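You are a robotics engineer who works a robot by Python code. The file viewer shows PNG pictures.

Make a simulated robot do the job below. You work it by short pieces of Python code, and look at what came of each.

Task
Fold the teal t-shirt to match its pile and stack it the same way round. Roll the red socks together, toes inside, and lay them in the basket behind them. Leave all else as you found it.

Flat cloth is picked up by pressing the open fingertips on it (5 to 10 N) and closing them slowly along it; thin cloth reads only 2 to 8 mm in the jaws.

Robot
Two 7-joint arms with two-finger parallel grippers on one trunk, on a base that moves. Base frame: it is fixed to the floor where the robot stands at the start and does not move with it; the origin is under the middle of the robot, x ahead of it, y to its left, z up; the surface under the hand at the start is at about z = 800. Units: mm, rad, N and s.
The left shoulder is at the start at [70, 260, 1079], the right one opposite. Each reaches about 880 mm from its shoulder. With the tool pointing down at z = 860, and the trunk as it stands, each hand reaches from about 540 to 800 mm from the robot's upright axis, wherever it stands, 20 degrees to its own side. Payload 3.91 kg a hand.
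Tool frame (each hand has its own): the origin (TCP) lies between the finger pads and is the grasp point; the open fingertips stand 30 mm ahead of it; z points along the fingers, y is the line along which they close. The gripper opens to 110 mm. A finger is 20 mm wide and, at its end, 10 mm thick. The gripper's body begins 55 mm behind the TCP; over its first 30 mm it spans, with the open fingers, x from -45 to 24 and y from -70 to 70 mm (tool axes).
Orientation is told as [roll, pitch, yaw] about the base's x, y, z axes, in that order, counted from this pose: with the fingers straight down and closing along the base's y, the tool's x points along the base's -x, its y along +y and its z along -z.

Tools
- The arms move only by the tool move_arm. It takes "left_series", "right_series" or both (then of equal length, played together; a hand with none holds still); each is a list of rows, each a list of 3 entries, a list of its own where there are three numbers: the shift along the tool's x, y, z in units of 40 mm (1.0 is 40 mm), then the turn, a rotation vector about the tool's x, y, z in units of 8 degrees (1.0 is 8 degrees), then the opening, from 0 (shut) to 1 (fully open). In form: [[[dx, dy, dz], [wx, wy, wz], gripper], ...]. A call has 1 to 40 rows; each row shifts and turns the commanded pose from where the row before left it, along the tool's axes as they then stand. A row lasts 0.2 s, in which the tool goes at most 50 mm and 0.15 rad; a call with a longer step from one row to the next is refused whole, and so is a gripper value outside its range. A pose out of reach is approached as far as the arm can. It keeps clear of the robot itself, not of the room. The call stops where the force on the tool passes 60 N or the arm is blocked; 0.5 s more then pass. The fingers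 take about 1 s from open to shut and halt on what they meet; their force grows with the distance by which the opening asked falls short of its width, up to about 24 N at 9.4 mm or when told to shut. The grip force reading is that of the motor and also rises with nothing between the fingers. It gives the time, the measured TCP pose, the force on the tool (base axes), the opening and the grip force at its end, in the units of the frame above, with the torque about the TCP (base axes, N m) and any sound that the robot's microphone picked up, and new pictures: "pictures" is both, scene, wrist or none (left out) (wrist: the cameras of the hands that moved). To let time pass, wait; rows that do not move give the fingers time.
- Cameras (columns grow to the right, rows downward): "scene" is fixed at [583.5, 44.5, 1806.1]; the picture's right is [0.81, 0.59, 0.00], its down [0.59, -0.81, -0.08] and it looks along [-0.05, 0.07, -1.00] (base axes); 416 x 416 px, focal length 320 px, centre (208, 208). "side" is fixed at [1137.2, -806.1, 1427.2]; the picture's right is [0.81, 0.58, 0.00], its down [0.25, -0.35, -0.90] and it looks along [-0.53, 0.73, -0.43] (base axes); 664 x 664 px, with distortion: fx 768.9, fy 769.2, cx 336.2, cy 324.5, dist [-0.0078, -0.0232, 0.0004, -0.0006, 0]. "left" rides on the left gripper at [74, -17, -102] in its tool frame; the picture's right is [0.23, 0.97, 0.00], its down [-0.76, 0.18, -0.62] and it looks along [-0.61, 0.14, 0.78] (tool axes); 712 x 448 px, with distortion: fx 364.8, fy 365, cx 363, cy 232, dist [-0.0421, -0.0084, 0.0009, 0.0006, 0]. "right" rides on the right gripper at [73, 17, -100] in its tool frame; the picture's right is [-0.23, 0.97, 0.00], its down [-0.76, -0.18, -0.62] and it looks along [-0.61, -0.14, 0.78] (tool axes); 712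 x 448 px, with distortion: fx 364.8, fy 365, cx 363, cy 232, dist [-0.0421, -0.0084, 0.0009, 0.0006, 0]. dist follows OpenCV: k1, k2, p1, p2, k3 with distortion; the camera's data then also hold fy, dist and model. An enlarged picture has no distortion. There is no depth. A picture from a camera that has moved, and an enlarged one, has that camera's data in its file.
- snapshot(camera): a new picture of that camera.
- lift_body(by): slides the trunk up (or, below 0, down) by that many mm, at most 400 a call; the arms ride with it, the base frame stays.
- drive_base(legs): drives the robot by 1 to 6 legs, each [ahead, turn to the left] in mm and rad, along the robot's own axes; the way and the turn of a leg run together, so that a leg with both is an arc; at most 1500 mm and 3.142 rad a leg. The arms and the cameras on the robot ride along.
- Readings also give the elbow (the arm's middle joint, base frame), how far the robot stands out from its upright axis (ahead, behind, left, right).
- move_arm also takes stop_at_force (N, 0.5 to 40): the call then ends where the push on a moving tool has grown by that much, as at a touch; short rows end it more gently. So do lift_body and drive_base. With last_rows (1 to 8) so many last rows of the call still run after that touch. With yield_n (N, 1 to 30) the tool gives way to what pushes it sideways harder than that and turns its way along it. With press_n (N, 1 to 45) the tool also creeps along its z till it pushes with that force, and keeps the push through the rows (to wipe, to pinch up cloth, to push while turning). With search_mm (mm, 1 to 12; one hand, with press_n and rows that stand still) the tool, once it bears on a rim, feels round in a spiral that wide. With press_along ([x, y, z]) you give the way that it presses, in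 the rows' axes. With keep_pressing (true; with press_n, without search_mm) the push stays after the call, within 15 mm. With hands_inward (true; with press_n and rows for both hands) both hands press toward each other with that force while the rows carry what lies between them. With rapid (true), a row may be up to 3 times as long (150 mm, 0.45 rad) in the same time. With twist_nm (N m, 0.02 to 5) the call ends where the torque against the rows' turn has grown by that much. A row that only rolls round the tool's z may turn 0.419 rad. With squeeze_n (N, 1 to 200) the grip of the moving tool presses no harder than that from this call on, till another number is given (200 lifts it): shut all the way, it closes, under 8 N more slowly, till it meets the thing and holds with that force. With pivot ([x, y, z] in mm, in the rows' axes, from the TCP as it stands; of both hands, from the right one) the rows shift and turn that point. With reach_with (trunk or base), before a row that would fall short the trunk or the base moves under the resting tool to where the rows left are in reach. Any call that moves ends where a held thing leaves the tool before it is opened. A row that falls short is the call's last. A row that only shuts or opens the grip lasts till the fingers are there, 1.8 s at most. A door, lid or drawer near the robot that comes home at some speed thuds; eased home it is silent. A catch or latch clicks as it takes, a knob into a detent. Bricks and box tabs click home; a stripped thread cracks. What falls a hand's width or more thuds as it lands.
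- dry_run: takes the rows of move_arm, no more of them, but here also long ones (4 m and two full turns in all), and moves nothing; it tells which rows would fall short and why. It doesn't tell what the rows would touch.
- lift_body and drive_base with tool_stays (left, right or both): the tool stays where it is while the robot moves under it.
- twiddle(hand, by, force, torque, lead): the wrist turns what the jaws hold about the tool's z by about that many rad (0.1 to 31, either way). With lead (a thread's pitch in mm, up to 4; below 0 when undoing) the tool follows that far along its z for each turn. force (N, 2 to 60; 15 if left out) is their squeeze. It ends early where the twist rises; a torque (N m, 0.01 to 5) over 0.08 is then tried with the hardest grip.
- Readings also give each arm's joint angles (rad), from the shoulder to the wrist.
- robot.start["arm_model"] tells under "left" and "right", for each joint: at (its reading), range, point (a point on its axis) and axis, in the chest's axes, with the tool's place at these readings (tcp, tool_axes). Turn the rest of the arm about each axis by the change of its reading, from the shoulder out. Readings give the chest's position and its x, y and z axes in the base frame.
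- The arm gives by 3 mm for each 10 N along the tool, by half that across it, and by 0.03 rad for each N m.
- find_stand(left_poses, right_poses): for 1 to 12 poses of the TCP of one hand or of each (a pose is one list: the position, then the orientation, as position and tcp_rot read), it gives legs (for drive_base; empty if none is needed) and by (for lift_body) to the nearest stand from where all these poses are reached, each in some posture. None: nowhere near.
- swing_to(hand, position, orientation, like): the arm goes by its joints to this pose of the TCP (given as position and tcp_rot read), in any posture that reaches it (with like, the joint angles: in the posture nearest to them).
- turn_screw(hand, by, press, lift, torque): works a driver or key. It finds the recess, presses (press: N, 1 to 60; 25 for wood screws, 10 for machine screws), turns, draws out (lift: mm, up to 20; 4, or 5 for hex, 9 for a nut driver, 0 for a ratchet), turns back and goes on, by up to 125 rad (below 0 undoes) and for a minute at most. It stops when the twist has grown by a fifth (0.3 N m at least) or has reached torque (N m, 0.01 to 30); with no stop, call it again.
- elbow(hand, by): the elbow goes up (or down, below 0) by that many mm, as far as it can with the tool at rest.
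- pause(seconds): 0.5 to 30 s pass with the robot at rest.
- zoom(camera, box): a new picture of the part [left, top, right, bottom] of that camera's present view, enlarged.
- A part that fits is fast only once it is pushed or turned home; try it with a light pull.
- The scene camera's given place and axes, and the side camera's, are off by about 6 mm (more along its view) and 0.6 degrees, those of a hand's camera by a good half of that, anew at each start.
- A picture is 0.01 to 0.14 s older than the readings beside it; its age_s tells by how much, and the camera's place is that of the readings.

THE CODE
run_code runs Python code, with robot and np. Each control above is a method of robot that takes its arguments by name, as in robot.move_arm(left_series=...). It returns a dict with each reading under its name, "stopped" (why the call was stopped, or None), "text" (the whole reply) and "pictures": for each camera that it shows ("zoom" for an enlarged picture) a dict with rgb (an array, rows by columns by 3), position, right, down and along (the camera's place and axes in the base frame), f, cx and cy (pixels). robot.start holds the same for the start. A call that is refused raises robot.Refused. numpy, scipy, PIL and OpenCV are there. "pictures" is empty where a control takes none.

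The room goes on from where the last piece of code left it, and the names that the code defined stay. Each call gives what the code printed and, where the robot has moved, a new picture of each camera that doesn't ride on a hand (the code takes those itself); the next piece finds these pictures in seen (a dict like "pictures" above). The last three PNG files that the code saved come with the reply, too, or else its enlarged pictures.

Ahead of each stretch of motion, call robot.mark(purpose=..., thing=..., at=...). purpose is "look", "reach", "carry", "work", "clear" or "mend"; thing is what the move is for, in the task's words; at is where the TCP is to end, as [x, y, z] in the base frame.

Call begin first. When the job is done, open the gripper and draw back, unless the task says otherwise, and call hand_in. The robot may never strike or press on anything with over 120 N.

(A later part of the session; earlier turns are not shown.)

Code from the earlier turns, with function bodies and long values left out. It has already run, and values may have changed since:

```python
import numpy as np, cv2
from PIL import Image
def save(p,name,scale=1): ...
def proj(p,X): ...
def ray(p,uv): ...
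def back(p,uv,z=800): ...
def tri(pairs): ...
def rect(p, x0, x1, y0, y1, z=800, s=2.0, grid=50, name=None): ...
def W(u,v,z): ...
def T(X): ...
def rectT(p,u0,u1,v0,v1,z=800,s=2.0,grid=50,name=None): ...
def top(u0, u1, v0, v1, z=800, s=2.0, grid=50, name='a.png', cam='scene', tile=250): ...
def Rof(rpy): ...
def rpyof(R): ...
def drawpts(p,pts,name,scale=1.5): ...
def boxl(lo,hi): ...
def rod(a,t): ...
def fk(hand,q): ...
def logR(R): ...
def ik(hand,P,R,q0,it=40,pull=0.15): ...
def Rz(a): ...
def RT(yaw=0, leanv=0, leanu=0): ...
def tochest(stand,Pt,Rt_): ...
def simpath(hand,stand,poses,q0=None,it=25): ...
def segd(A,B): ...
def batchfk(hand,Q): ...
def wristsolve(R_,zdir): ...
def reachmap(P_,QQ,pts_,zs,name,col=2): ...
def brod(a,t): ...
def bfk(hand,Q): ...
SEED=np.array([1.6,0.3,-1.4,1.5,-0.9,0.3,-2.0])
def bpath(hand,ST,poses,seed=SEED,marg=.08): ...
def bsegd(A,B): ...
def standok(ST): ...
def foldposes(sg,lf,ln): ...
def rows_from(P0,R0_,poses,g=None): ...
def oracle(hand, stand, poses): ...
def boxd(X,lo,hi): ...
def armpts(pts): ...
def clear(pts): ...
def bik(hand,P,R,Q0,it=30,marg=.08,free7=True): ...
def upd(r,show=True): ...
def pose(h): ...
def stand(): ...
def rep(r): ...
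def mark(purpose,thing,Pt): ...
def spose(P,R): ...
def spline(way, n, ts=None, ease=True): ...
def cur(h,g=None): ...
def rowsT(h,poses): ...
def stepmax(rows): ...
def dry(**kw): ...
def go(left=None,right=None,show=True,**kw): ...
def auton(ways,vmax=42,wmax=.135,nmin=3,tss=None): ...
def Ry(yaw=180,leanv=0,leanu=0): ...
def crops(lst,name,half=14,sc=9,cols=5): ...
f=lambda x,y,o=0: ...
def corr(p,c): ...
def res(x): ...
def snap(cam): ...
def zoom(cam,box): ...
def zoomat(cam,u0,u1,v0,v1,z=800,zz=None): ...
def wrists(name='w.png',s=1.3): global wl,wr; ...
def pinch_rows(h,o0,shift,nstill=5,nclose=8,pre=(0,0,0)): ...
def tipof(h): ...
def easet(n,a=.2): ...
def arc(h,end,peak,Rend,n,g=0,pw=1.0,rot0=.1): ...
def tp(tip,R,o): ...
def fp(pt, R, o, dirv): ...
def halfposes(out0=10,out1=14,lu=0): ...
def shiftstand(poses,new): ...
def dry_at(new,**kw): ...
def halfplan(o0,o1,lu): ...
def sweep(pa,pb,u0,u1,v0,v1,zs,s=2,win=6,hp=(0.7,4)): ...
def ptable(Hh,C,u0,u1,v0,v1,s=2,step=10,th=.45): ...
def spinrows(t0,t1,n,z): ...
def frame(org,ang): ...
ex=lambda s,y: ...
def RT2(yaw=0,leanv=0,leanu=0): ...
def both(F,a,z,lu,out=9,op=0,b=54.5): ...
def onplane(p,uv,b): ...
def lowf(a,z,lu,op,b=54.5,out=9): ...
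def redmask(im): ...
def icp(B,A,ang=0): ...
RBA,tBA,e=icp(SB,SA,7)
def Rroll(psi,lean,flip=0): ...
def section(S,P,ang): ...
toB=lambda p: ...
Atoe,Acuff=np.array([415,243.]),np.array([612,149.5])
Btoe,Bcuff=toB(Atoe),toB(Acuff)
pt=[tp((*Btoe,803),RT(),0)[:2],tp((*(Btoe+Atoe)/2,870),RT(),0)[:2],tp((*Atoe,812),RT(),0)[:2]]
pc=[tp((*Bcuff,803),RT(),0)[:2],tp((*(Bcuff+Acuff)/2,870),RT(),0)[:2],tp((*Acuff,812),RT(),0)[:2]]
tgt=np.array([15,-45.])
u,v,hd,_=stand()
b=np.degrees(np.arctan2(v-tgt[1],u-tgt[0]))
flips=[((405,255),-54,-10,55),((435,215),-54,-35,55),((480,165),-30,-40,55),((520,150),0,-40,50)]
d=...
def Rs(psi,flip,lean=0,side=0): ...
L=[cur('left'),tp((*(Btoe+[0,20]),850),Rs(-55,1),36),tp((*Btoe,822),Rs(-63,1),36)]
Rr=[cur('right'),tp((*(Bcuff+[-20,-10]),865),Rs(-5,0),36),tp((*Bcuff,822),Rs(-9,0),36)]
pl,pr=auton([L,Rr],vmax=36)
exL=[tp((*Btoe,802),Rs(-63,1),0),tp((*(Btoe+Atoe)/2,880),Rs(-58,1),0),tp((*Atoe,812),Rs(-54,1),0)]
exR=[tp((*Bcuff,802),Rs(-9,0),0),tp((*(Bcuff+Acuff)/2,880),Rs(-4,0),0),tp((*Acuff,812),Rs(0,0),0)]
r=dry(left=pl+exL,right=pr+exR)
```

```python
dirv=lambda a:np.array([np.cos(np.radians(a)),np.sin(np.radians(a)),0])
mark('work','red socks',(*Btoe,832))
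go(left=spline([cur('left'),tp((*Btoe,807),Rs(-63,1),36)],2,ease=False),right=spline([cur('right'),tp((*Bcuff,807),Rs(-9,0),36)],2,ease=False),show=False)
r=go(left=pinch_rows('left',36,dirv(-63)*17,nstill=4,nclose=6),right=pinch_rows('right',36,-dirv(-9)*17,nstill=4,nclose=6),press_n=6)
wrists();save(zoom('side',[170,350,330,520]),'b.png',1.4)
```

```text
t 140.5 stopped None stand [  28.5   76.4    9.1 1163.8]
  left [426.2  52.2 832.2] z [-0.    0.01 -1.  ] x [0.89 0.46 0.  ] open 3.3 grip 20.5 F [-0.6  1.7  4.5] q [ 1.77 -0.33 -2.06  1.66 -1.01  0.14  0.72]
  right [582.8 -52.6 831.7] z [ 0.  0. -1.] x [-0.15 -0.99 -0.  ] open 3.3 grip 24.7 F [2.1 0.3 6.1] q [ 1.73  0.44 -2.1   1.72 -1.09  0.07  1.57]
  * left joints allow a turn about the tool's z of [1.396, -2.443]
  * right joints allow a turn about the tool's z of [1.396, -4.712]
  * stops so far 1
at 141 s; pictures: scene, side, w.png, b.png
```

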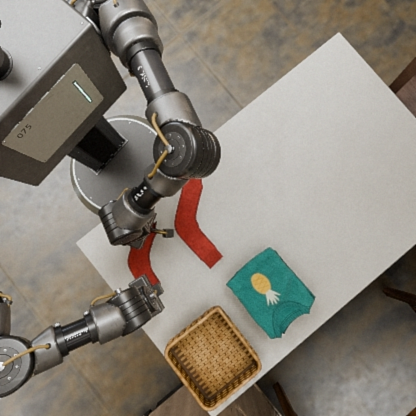

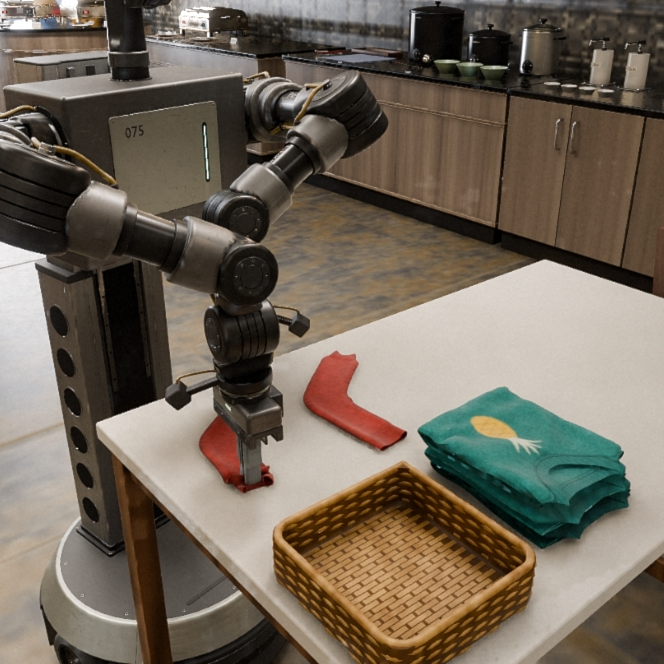

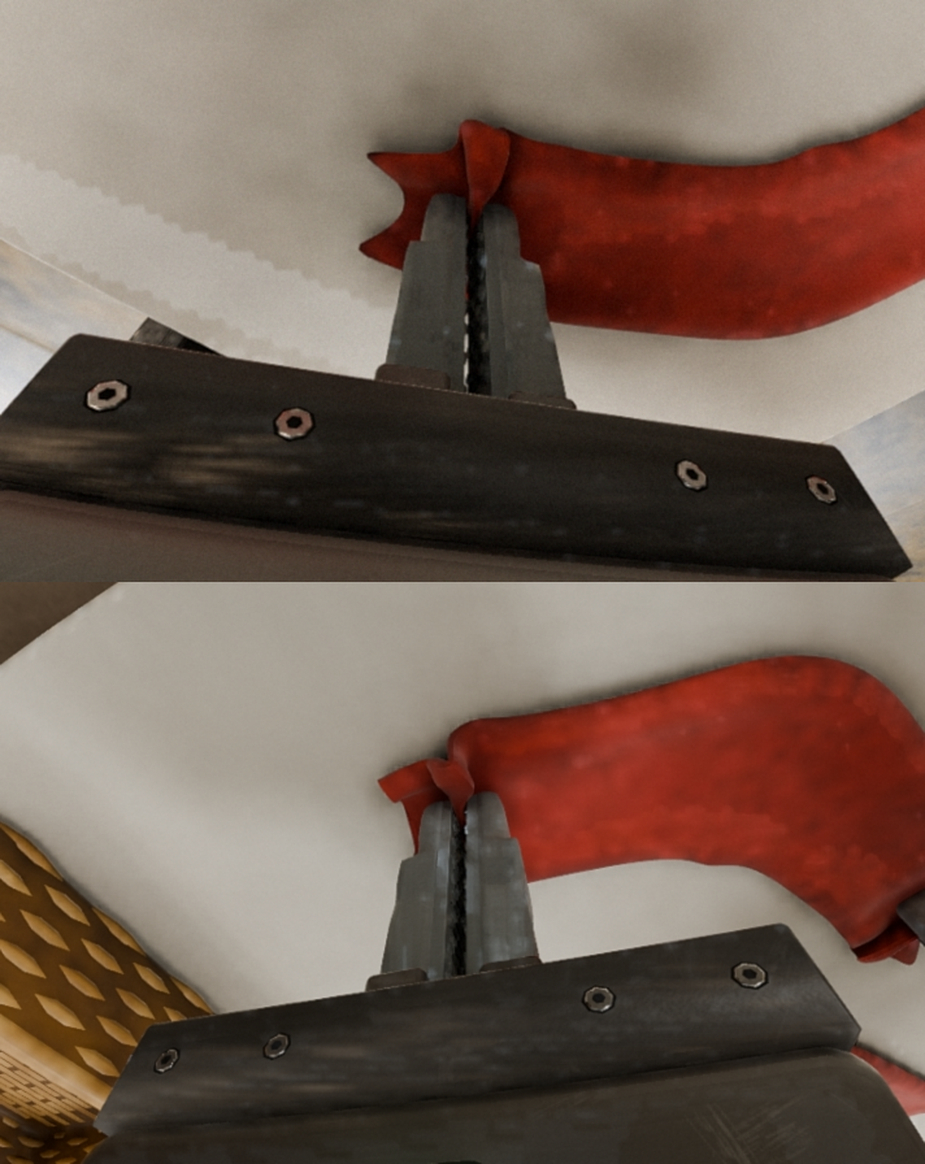

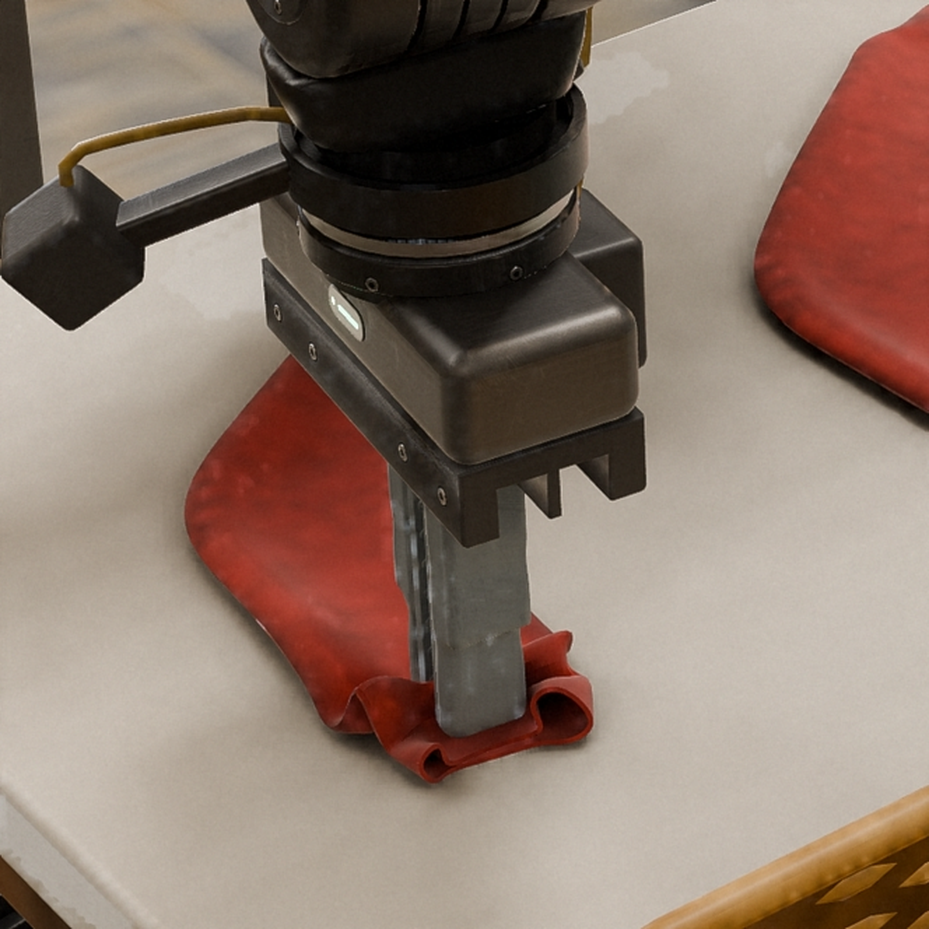

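```python
toA=lambda p:RBA@np.array(p[:2],float)+tBA
TL,TR=toA(tipof('left')),toA(tipof('right'));print(TL,TR)
tl,tr=tipof('left')[:2],tipof('right')[:2]
L=[cur('left'),tp((*(tl+.12*(TL-tl)),845),Rs(-62,1),0),tp((*(tl+.6*(TL-tl)),868),Rs(-57,1),0),tp((*(tl+.96*(TL-tl)),855),Rs(-54,1),0)]
Rr=[cur('right'),tp((*(tr+.12*(TR-tr)),845),Rs(-8,0),0),tp((*(tr+.6*(TR-tr)),868),Rs(-3,0),0),tp((*(tr+.96*(TR-tr)),855),Rs(0,0),0)]
ts=[0,.9,2,3]
pl=spline(L,14,ts);pr=spline(Rr,14,ts);r=dry(left=pl,right=pr)
if 'every row' in r['text']:
    mark('carry','red socks',pl[-1][0]);go(left=pl,right=pr);wrists();pz=zoom('side',[280,300,430,470]);save(pz,'b.png',1.4)
    top(340,690,60,330,z=812,s=2.5,grid=20,name='a.png',tile=200)
```

```text
[423.93492334 229.63745101] [595.1901243  150.58589082]
dry: every row is in reach
t 143.8 stopped None stand [  28.5   76.4    9.1 1163.6]
  left [424.8 223.3 882.2] z [-0.   -0.01 -1.  ] x [ 0.81  0.59 -0.  ] open 3.3 grip 20.2 F [ 0.3  0.2 -0.2] q [ 1.88  0.14 -2.06  2.07 -1.04  0.07  0.77]
  right [595.2 141.9 882.4] z [-0.    0.01 -1.  ] x [-0.01 -1.   -0.  ] open 3.3 grip 24.4 F [ 0.4  0.1 -0.3] q [ 1.76 -0.04 -2.03  1.27 -1.18  0.32  1.5 ]
  * left joints allow a turn about the tool's z of [3.84, -2.269]
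  * right joints allow a turn about the tool's z of [1.571, -4.712]
  * stops so far 1
at 144 s; pictures: scene, side, w.png, b.png, a.png
```

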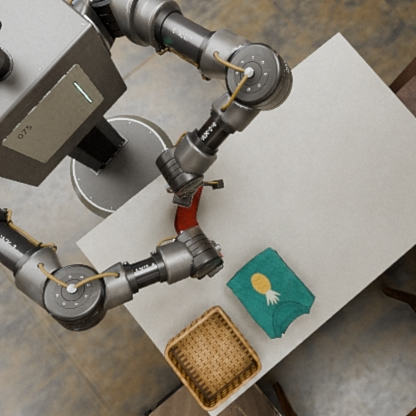

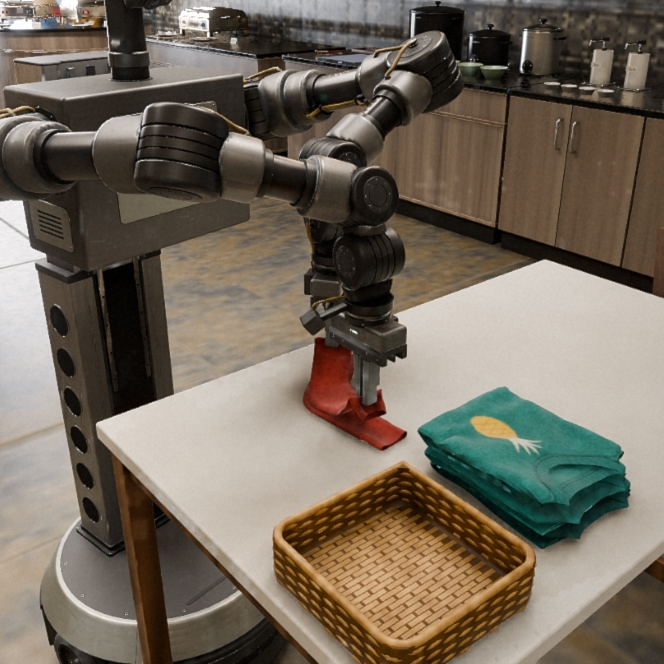

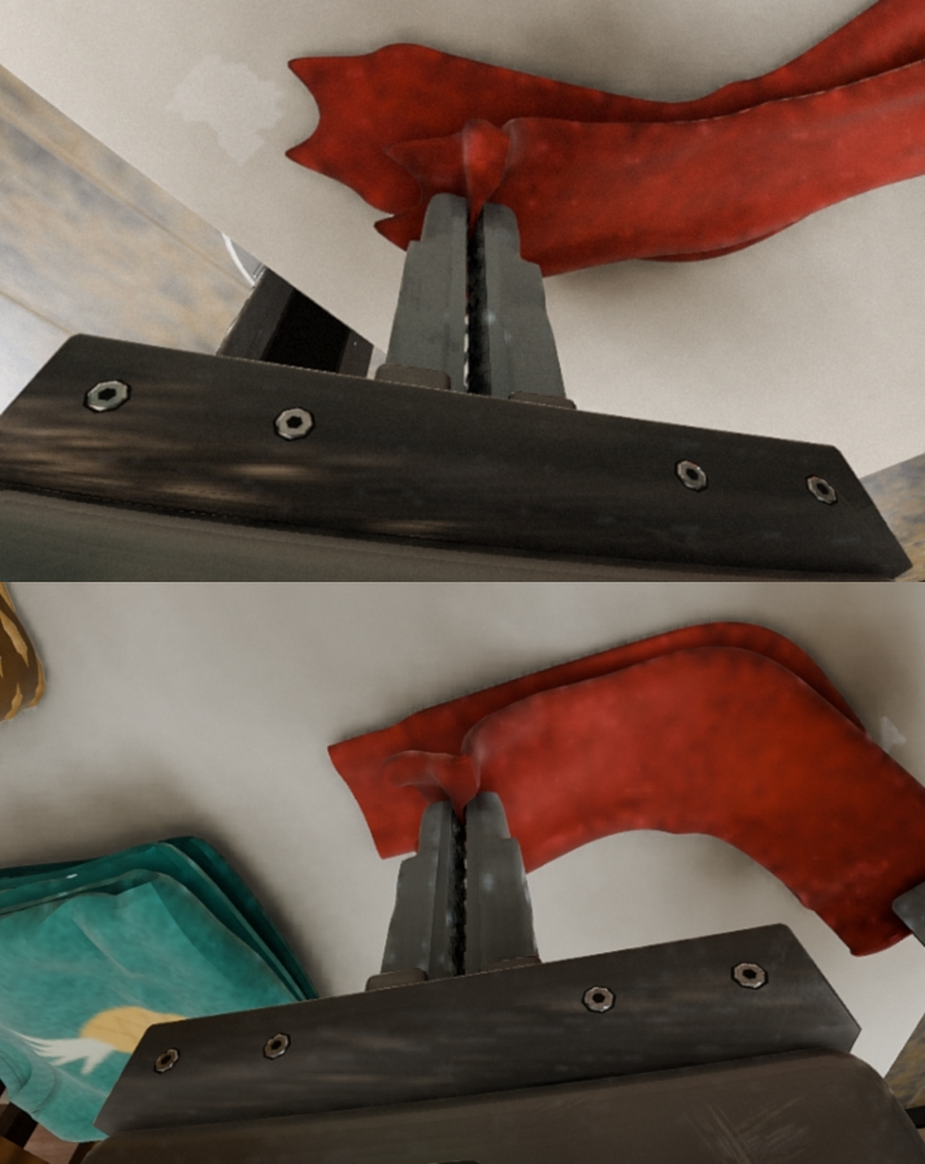

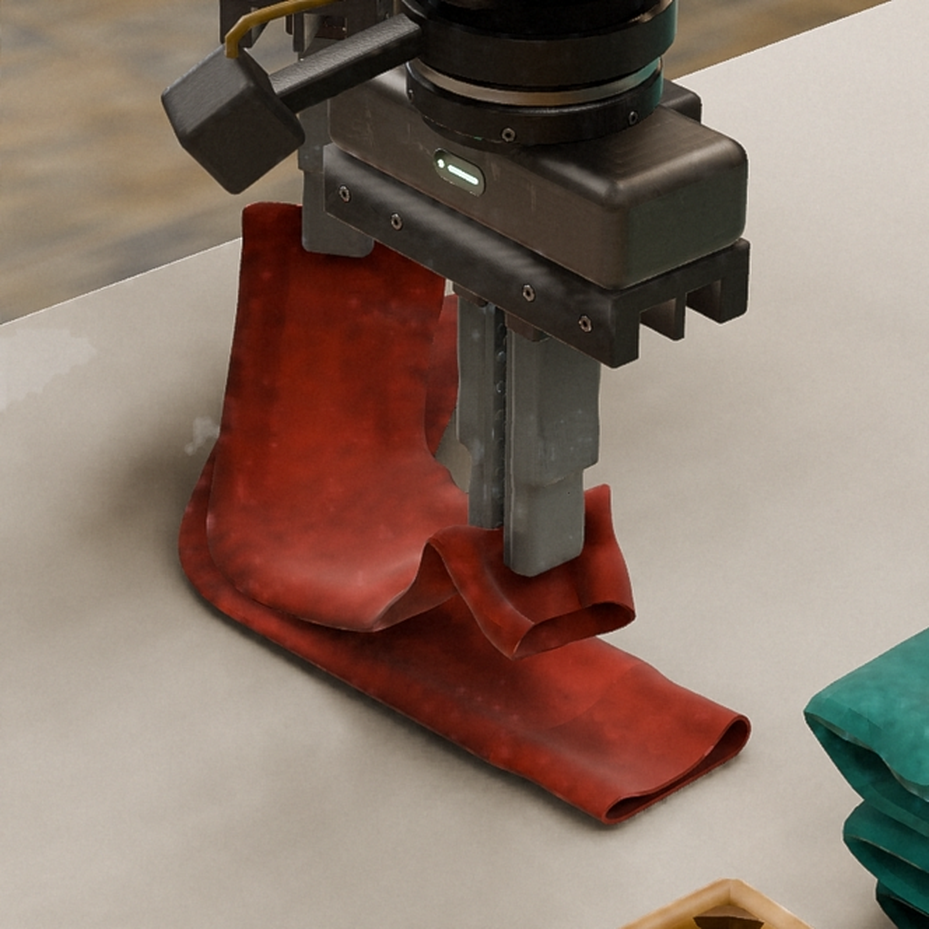

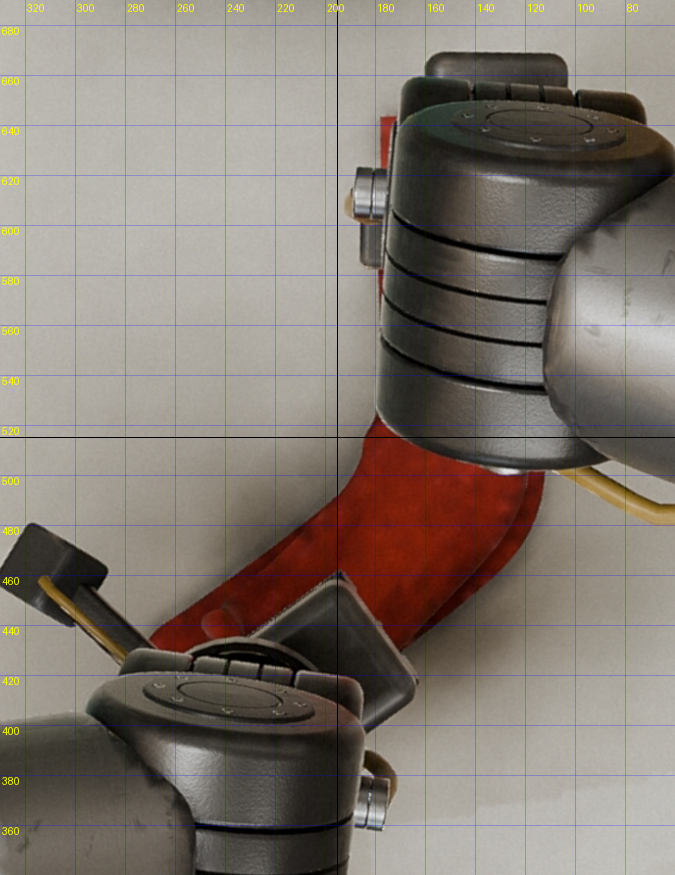

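```python
TL2=TL+[-1,0];TR2=TR+[0,-2.5]
L=[cur('left'),tp((*TL2,811),Rs(-54,1),0)];Rr=[cur('right'),tp((*TR2,812),Rs(0,0),0)]
pl=spline(L,6);pr=spline(Rr,6)
for k in range(1,6):
    o=3+k*7;pl.append(tp(np.r_[TL2,811]-dirv(-54)*(o-3)/2,Rs(-54,1),o));pr.append(tp(np.r_[TR2,812]+dirv(0)*(o-3)/2,Rs(0,0),o))
pl+=[pl[-1]];pr+=[pr[-1]]
mark('carry','red socks',pl[-1][0]);go(left=pl,right=pr);wrists();pz=zoom('side',[280,300,430,470]);save(pz,'b.png',1.4)
```

```text
t 146.6 stopped None stand [  28.5   76.4    9.1 1163.3]
  left [413.  243.6 840.5] z [ 0. -0. -1.] x [0.81 0.59 0.  ] open 38.3 grip 0.1 F [ 0.1  0.2 -0.5] q [ 1.8   0.17 -2.13  2.1  -1.01 -0.05  0.74]
  right [612.9 147.7 842.3] z [-0. -0. -1.] x [ 0. -1.  0.] open 38.3 grip 0.0 F [ 0.4  0.1 -0.1] q [ 1.69 -0.1  -2.12  1.12 -1.11  0.35  1.43]
  * left joints allow a turn about the tool's z of [3.84, -2.269]
  * right joints allow a turn about the tool's z of [1.745, -4.712]
  * stops so far 1
at 147 s; pictures: scene, side, w.png, b.png
```

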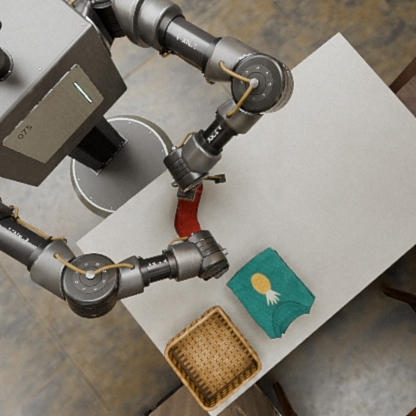

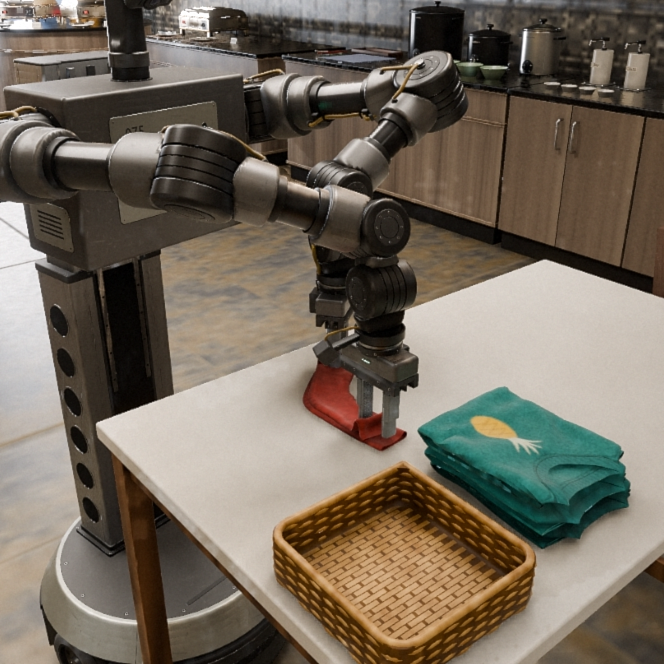

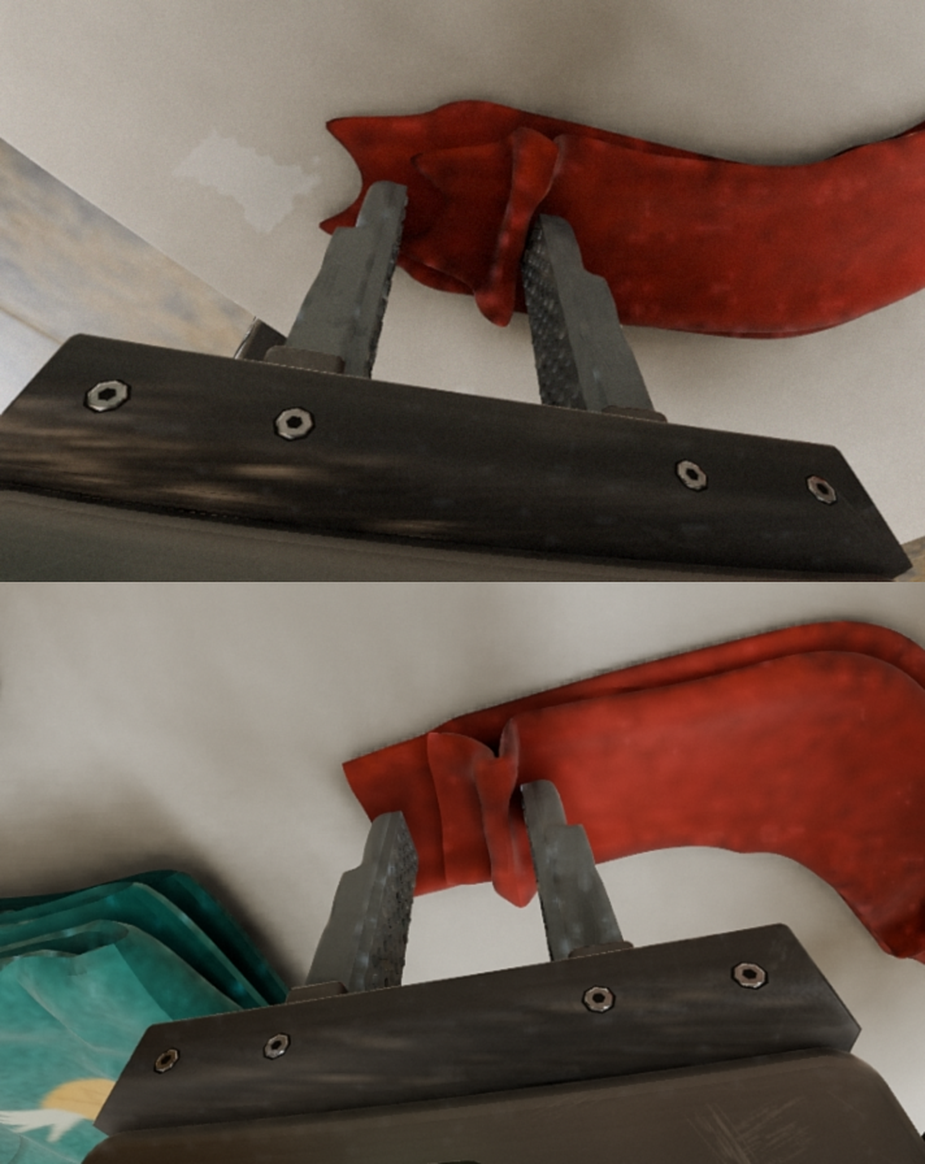

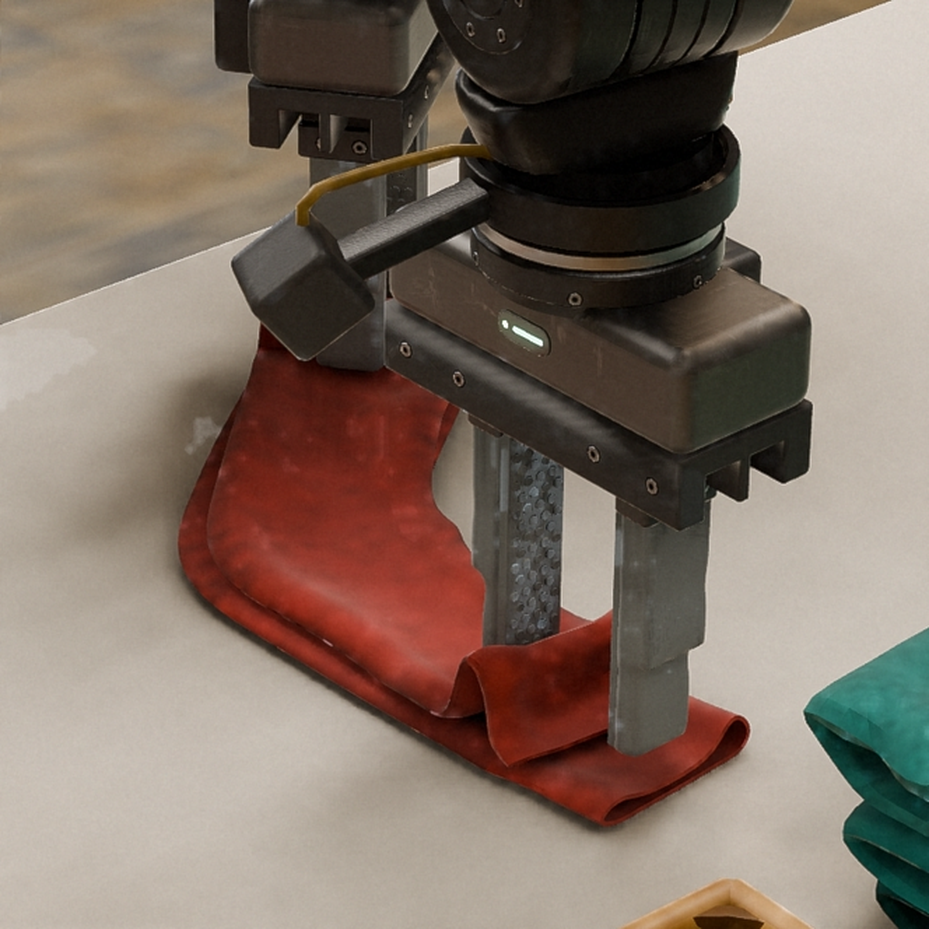

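```python
import inspect
top(320,960,-160,360,810,1.6,50,'a.png')
p=zoom('side',[260,290,450,480]);save(p,'b.png',1.5) if False else Image.fromarray(p['rgb']).save('b.png')
wrists()
print(pose('left'),pose('right'),stand())
```

```text
(array([413.04679881, 243.55983247, 840.5       ]), array([[ 8.10997334e-01,  5.85043185e-01,  2.79208801e-03],
       [ 5.85046429e-01, -8.10999674e-01, -4.51904752e-04],
       [ 1.99999867e-03,  1.99999467e-03, -9.99996000e-01]])) (array([612.88403532, 147.65608435, 842.3       ]), array([[ 0.00354975, -0.99998922, -0.00299288],
       [-0.9999917 , -0.00354375, -0.00201063],
       [ 0.002     ,  0.00299999, -0.9999935 ]])) (np.float64(28.473481597025767), np.float64(76.35647219289164), np.float64(9.129858741388002), 1163.3)
at 147 s; pictures: a.png, b.png, w.png
```

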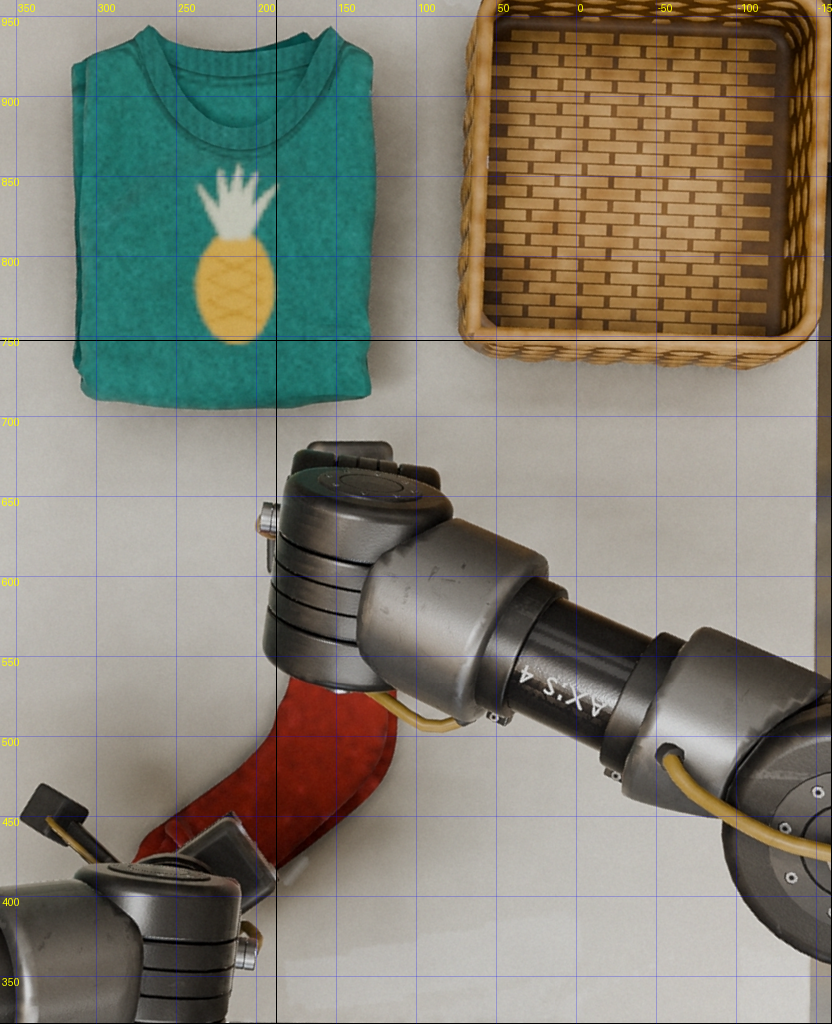

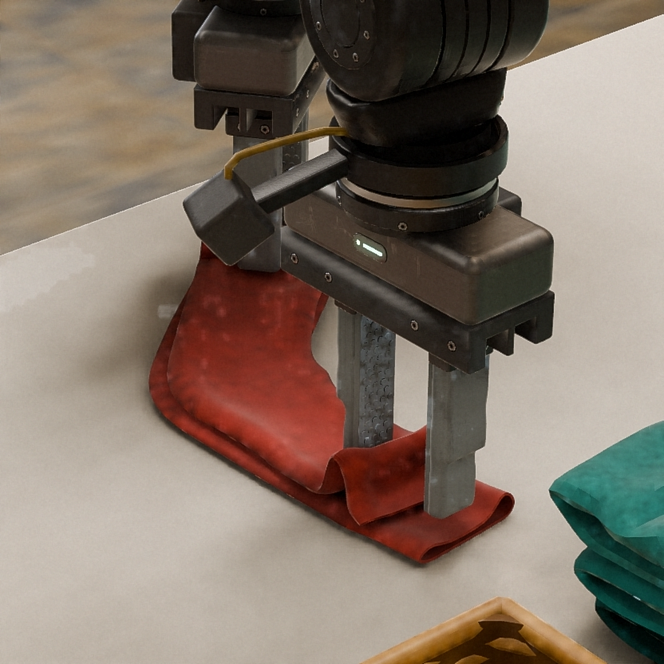

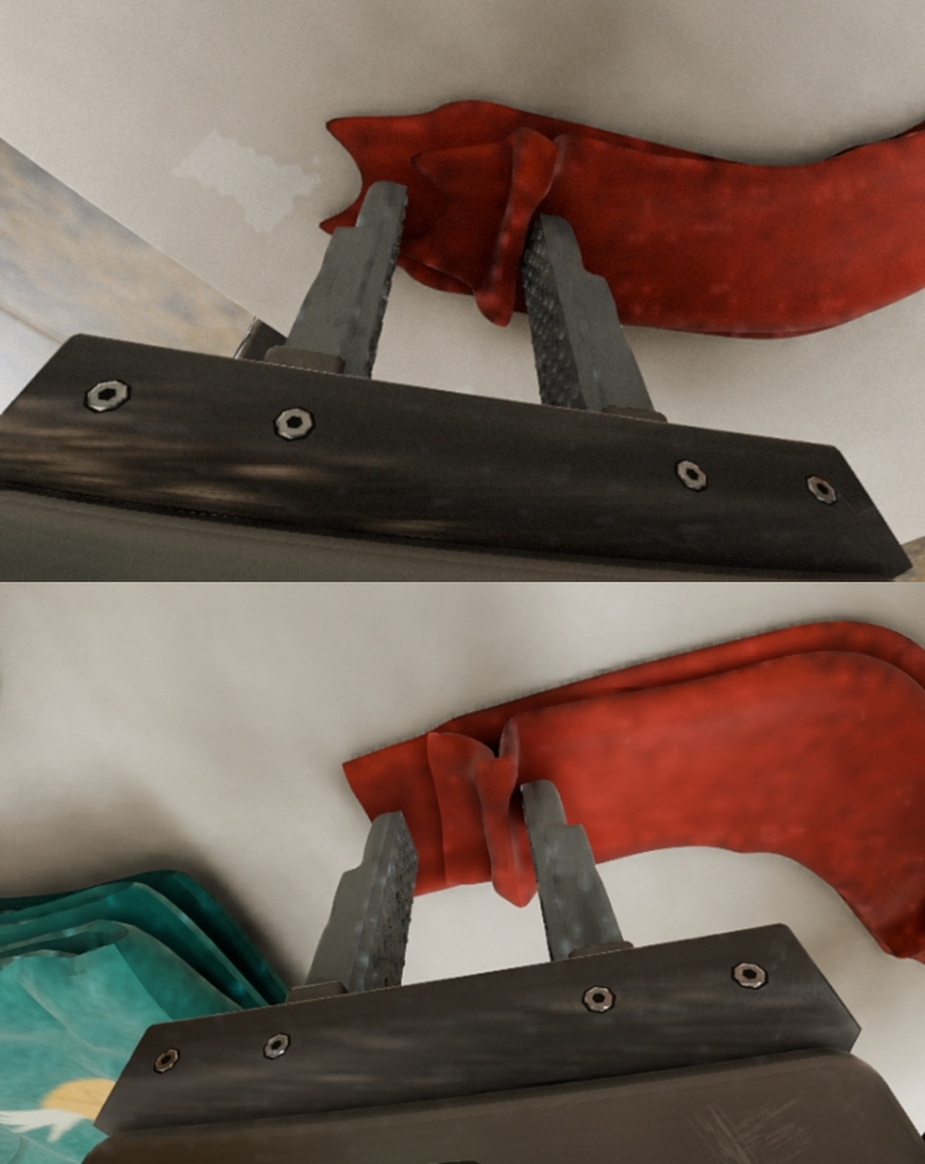

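```python
mark('work','red socks: smooth the upper one flat',(617,148,833))
PL,RL=pose('left');PR,RR=pose('right')
dl=-dirv(-54);dr_=dirv(0)   # outward directions
inL=PL-dl*19;inR=PR-dr_*19
def ps(inn,d,R,o,z): 
    P=inn+d*o/2;P=P.copy();P[2]=z;return (P,R,o/110)
Lp=[ps(inL,dl,RL,38,846),ps(inL,dl,RL,26,849),ps(inL,dl,RL,14,849),ps(inL,dl,RL,14,846),ps(inL,dl,RL,14,840),ps(inL,dl,RL,14,836.5)]
Rp=[ps(inR,dr_,RR,38,848),ps(inR,dr_,RR,27,851),ps(inR,dr_,RR,16,851),ps(inR,dr_,RR,16,847),ps(inR,dr_,RR,16,841),ps(inR,dr_,RR,16,836.5)]
go(left=Lp,right=Rp)
wrists();p=zoom('side',[280,300,430,470]);save(p,'b.png')
```

```text
t 148.1 stopped None stand [  28.5   76.4    9.1 1163.3]
  left [420.4 233.9 836.5] z [ 0.  0. -1.] x [0.81 0.59 0.  ] open 14.2 grip 0.1 F [ 0.2 -0.1  0.4] q [ 1.79  0.14 -2.13  2.05 -1.01 -0.04  0.73]
  right [602.7 148.  836.2] z [-0. -0. -1.] x [ 0. -1.  0.] open 15.8 grip 0.1 F [ 0.4 -0.   0.4] q [ 1.68 -0.09 -2.1   1.16 -1.12  0.31  1.46]
  * left joints allow a turn about the tool's z of [3.84, -2.269]
  * right joints allow a turn about the tool's z of [1.745, -4.712]
  * stops so far 1
at 148 s; pictures: scene, side, w.png, b.png
```

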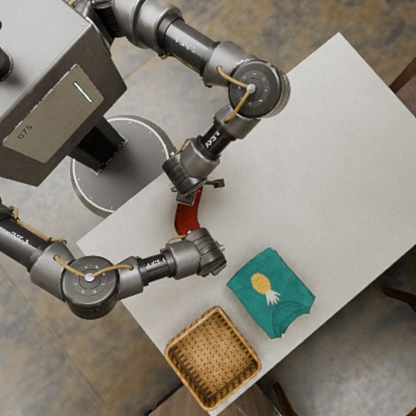

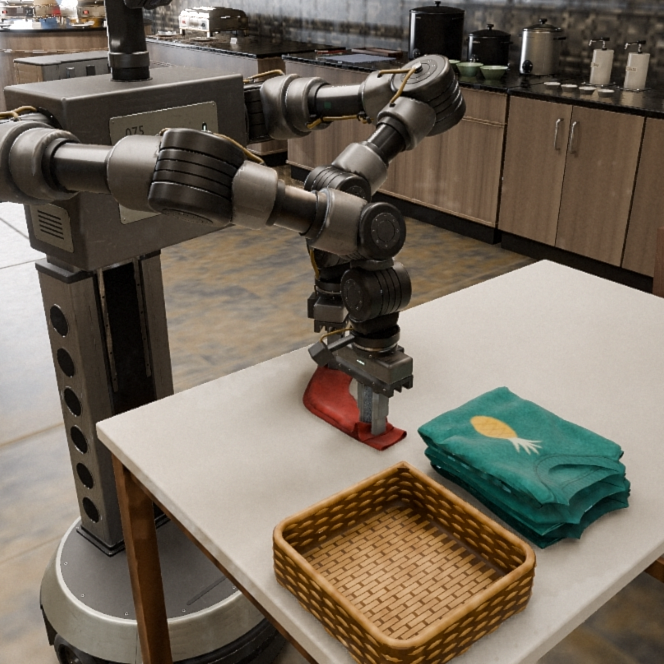

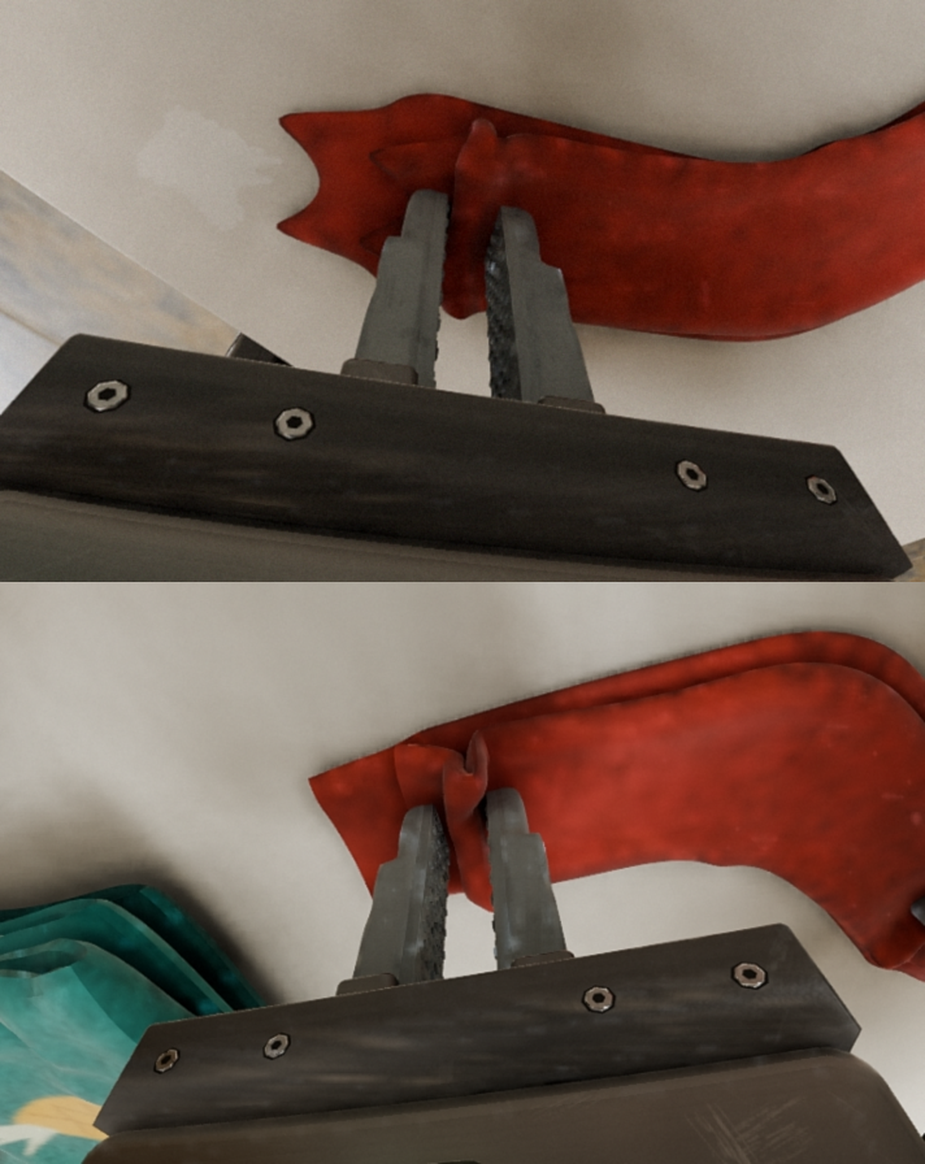

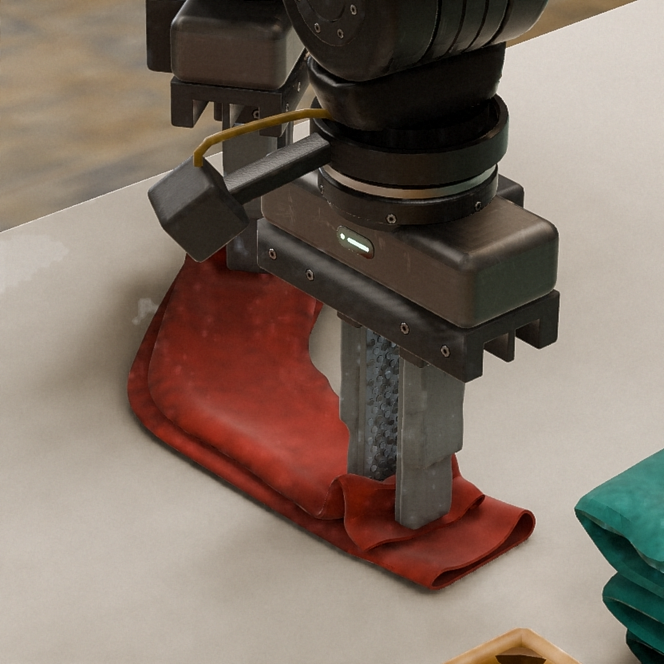

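```python
oL=[14,14,14,19,24.5,30,35.5,41,41,41];oR=[16,16,16,21.5,27,33,39,44,44,44]
def lagged(os,inn,d,R,z):
    out=[]
    for i,o in enumerate(os):
        P=inn+d*o/2;P=P.copy();P[2]=z;out.append((P,R,o/110))
    return out
go(left=lagged(oL,inL,dl,RL,836.5),right=lagged(oR,inR,dr_,RR,836.2),press_n=4)
wrists();p=zoom('side',[280,300,430,470]);save(p,'b.png')
```

```text
t 150.5 stopped None stand [  28.5   76.4    9.1 1163.3]
  left [411.5 244.2 835. ] z [ 0.  0. -1.] x [0.81 0.59 0.  ] open 40.6 grip 0.2 F [ 0.6 -0.3  1.1] q [ 1.78  0.17 -2.13  2.09 -1.01 -0.06  0.74]
  right [614.  147.9 833.3] z [-0. -0. -1.] x [ 0. -1.  0.] open 44.2 grip 0.0 F [-1.  0.  4.] q [ 1.67 -0.11 -2.12  1.09 -1.11  0.34  1.41]
  * left joints allow a turn about the tool's z of [3.84, -2.269]
  * right joints allow a turn about the tool's z of [1.745, -4.712]
  * stops so far 1
at 151 s; pictures: scene, side, w.png, b.png
```

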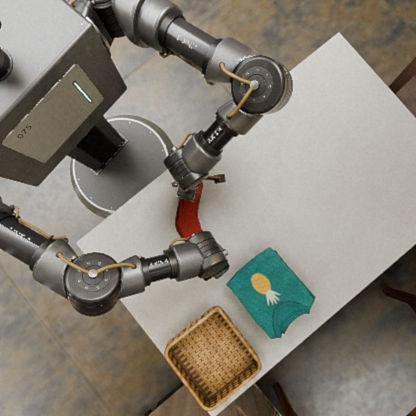

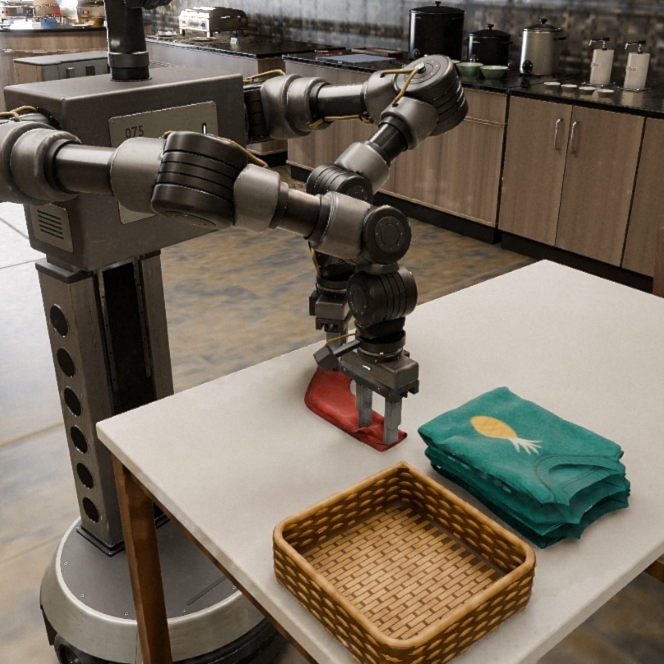

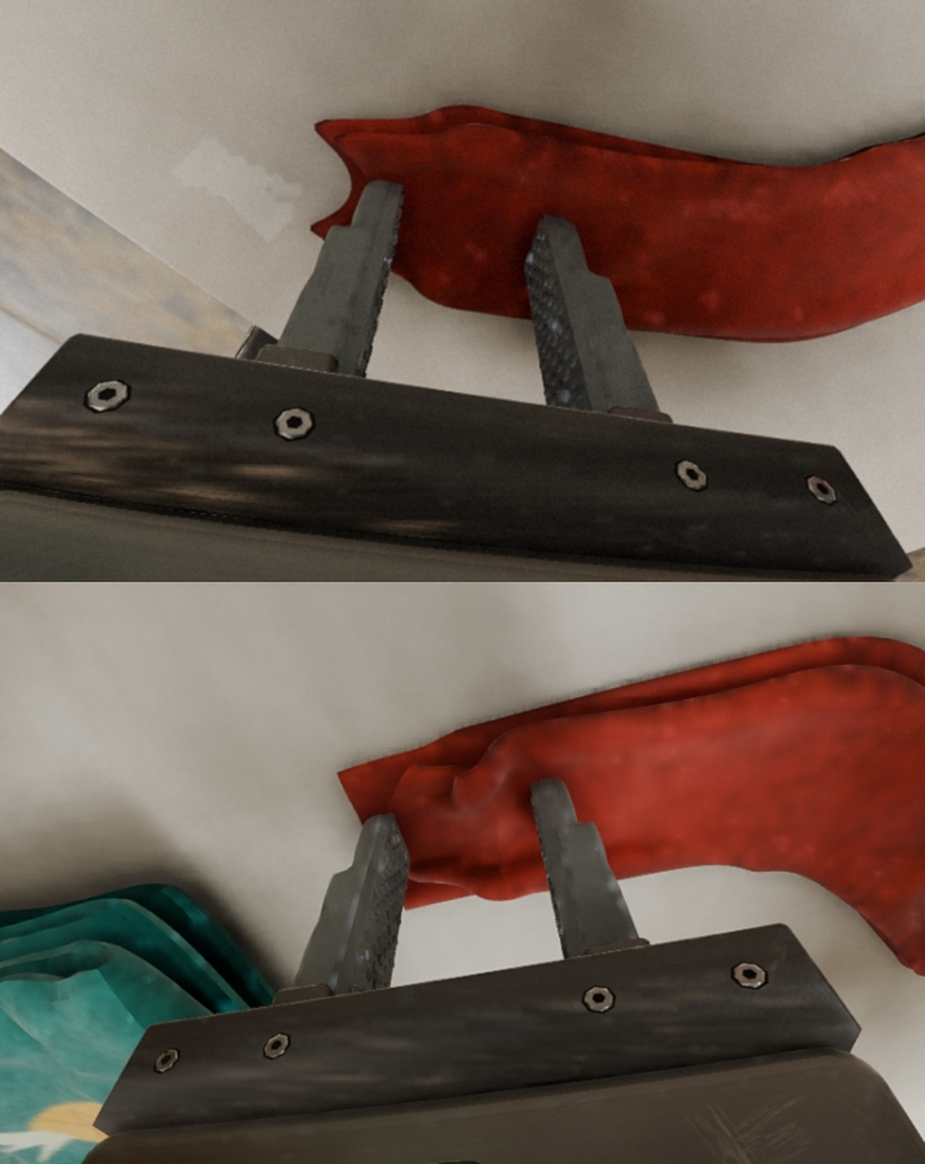

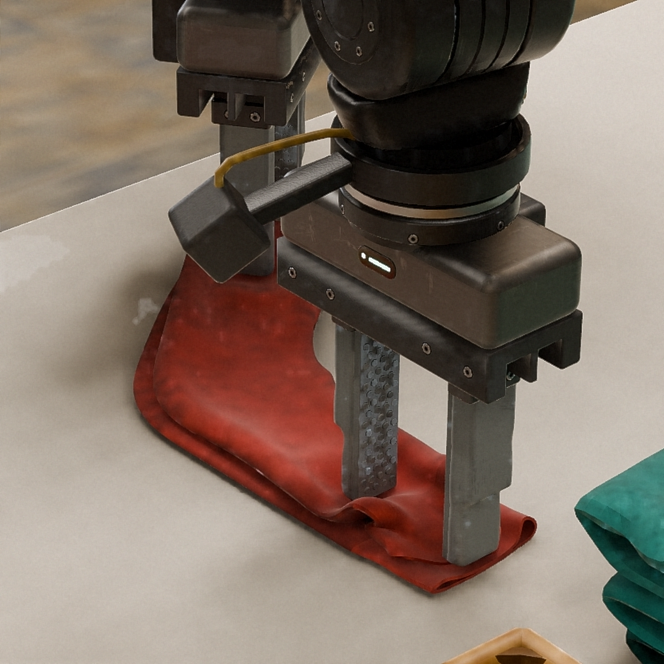

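```python
print(SEED)
hds=np.array([9,20,28,35,42,50,58.])
STs=np.array([[28.5,76.4,h,1163.] for h in hds])
def leanrange(tip,psi,hand='right',flip=1,STs=STs,seed=None):
    res=[]
    for ls in (np.arange(0,71,5),np.arange(0,-56,-5)):
        poses=[tp(tip,Rs(psi,flip,l),0)[:2] for l in ls]
        out=bpath(hand,STs,poses,seed=np.array([1.69,-.1,-2.12,1.5,-1.11,.35,0.5]) if seed is None else seed)
        E=np.array([o[1] for o in out])
        res.append([ (ls[np.argmax(E[:,i]>2)-1] if (E[:,i]>2).any() and E[0,i]<=2 else (ls[-1] if E[0,i]<=2 else 99)) for i in range(len(STs))])
    return list(zip(res[1],res[0]))
for tip,psi in [((408,252,815),-54),((440,208,820),-54),((465,175,820),-45),((480,165,820),-27),((450,200,820),-27),((450,200,820),-10),((510,150,820),-10),((540,150,820),0),((450,200,820),0)]:
    print(tip,psi,[(int(a),int(b)) for a,b in leanrange(tip,psi)])
```

```text
[ 1.6  0.3 -1.4  1.5 -0.9  0.3 -2. ]
(408, 252, 815) -54 [(0, 70), (-10, 70), (-20, 70), (-30, 70), (-35, 70), (-45, 70), (-55, 0)]
(440, 208, 820) -54 [(-5, 70), (-20, 70), (-30, 70), (-35, 70), (-45, 70), (-50, 70), (99, 99)]
(465, 175, 820) -45 [(-15, 70), (-25, 70), (-35, 70), (-40, 70), (-45, 70), (-50, 70), (99, 99)]
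(480, 165, 820) -27 [(-20, 70), (-30, 70), (-35, 70), (-40, 70), (-45, 70), (-10, 70), (99, 99)]
(450, 200, 820) -27 [(-10, 70), (-25, 70), (-30, 70), (-35, 70), (-40, 70), (-45, 70), (99, 99)]
(450, 200, 820) -10 [(-15, 70), (-25, 70), (-30, 70), (-35, 70), (-35, 70), (-10, 70), (99, 99)]
(510, 150, 820) -10 [(-30, 45), (-35, 70), (-40, 70), (-40, 70), (-35, 70), (-5, 70), (99, 99)]
(540, 150, 820) 0 [(-40, 30), (-40, 40), (-40, 50), (-35, 55), (-30, 60), (-15, 65), (0, 70)]
(450, 200, 820) 0 [(-20, 45), (-30, 70), (-30, 70), (-35, 70), (-35, 70), (-5, 70), (99, 99)]
at 151 s; pictures: none, as the robot has not moved
```

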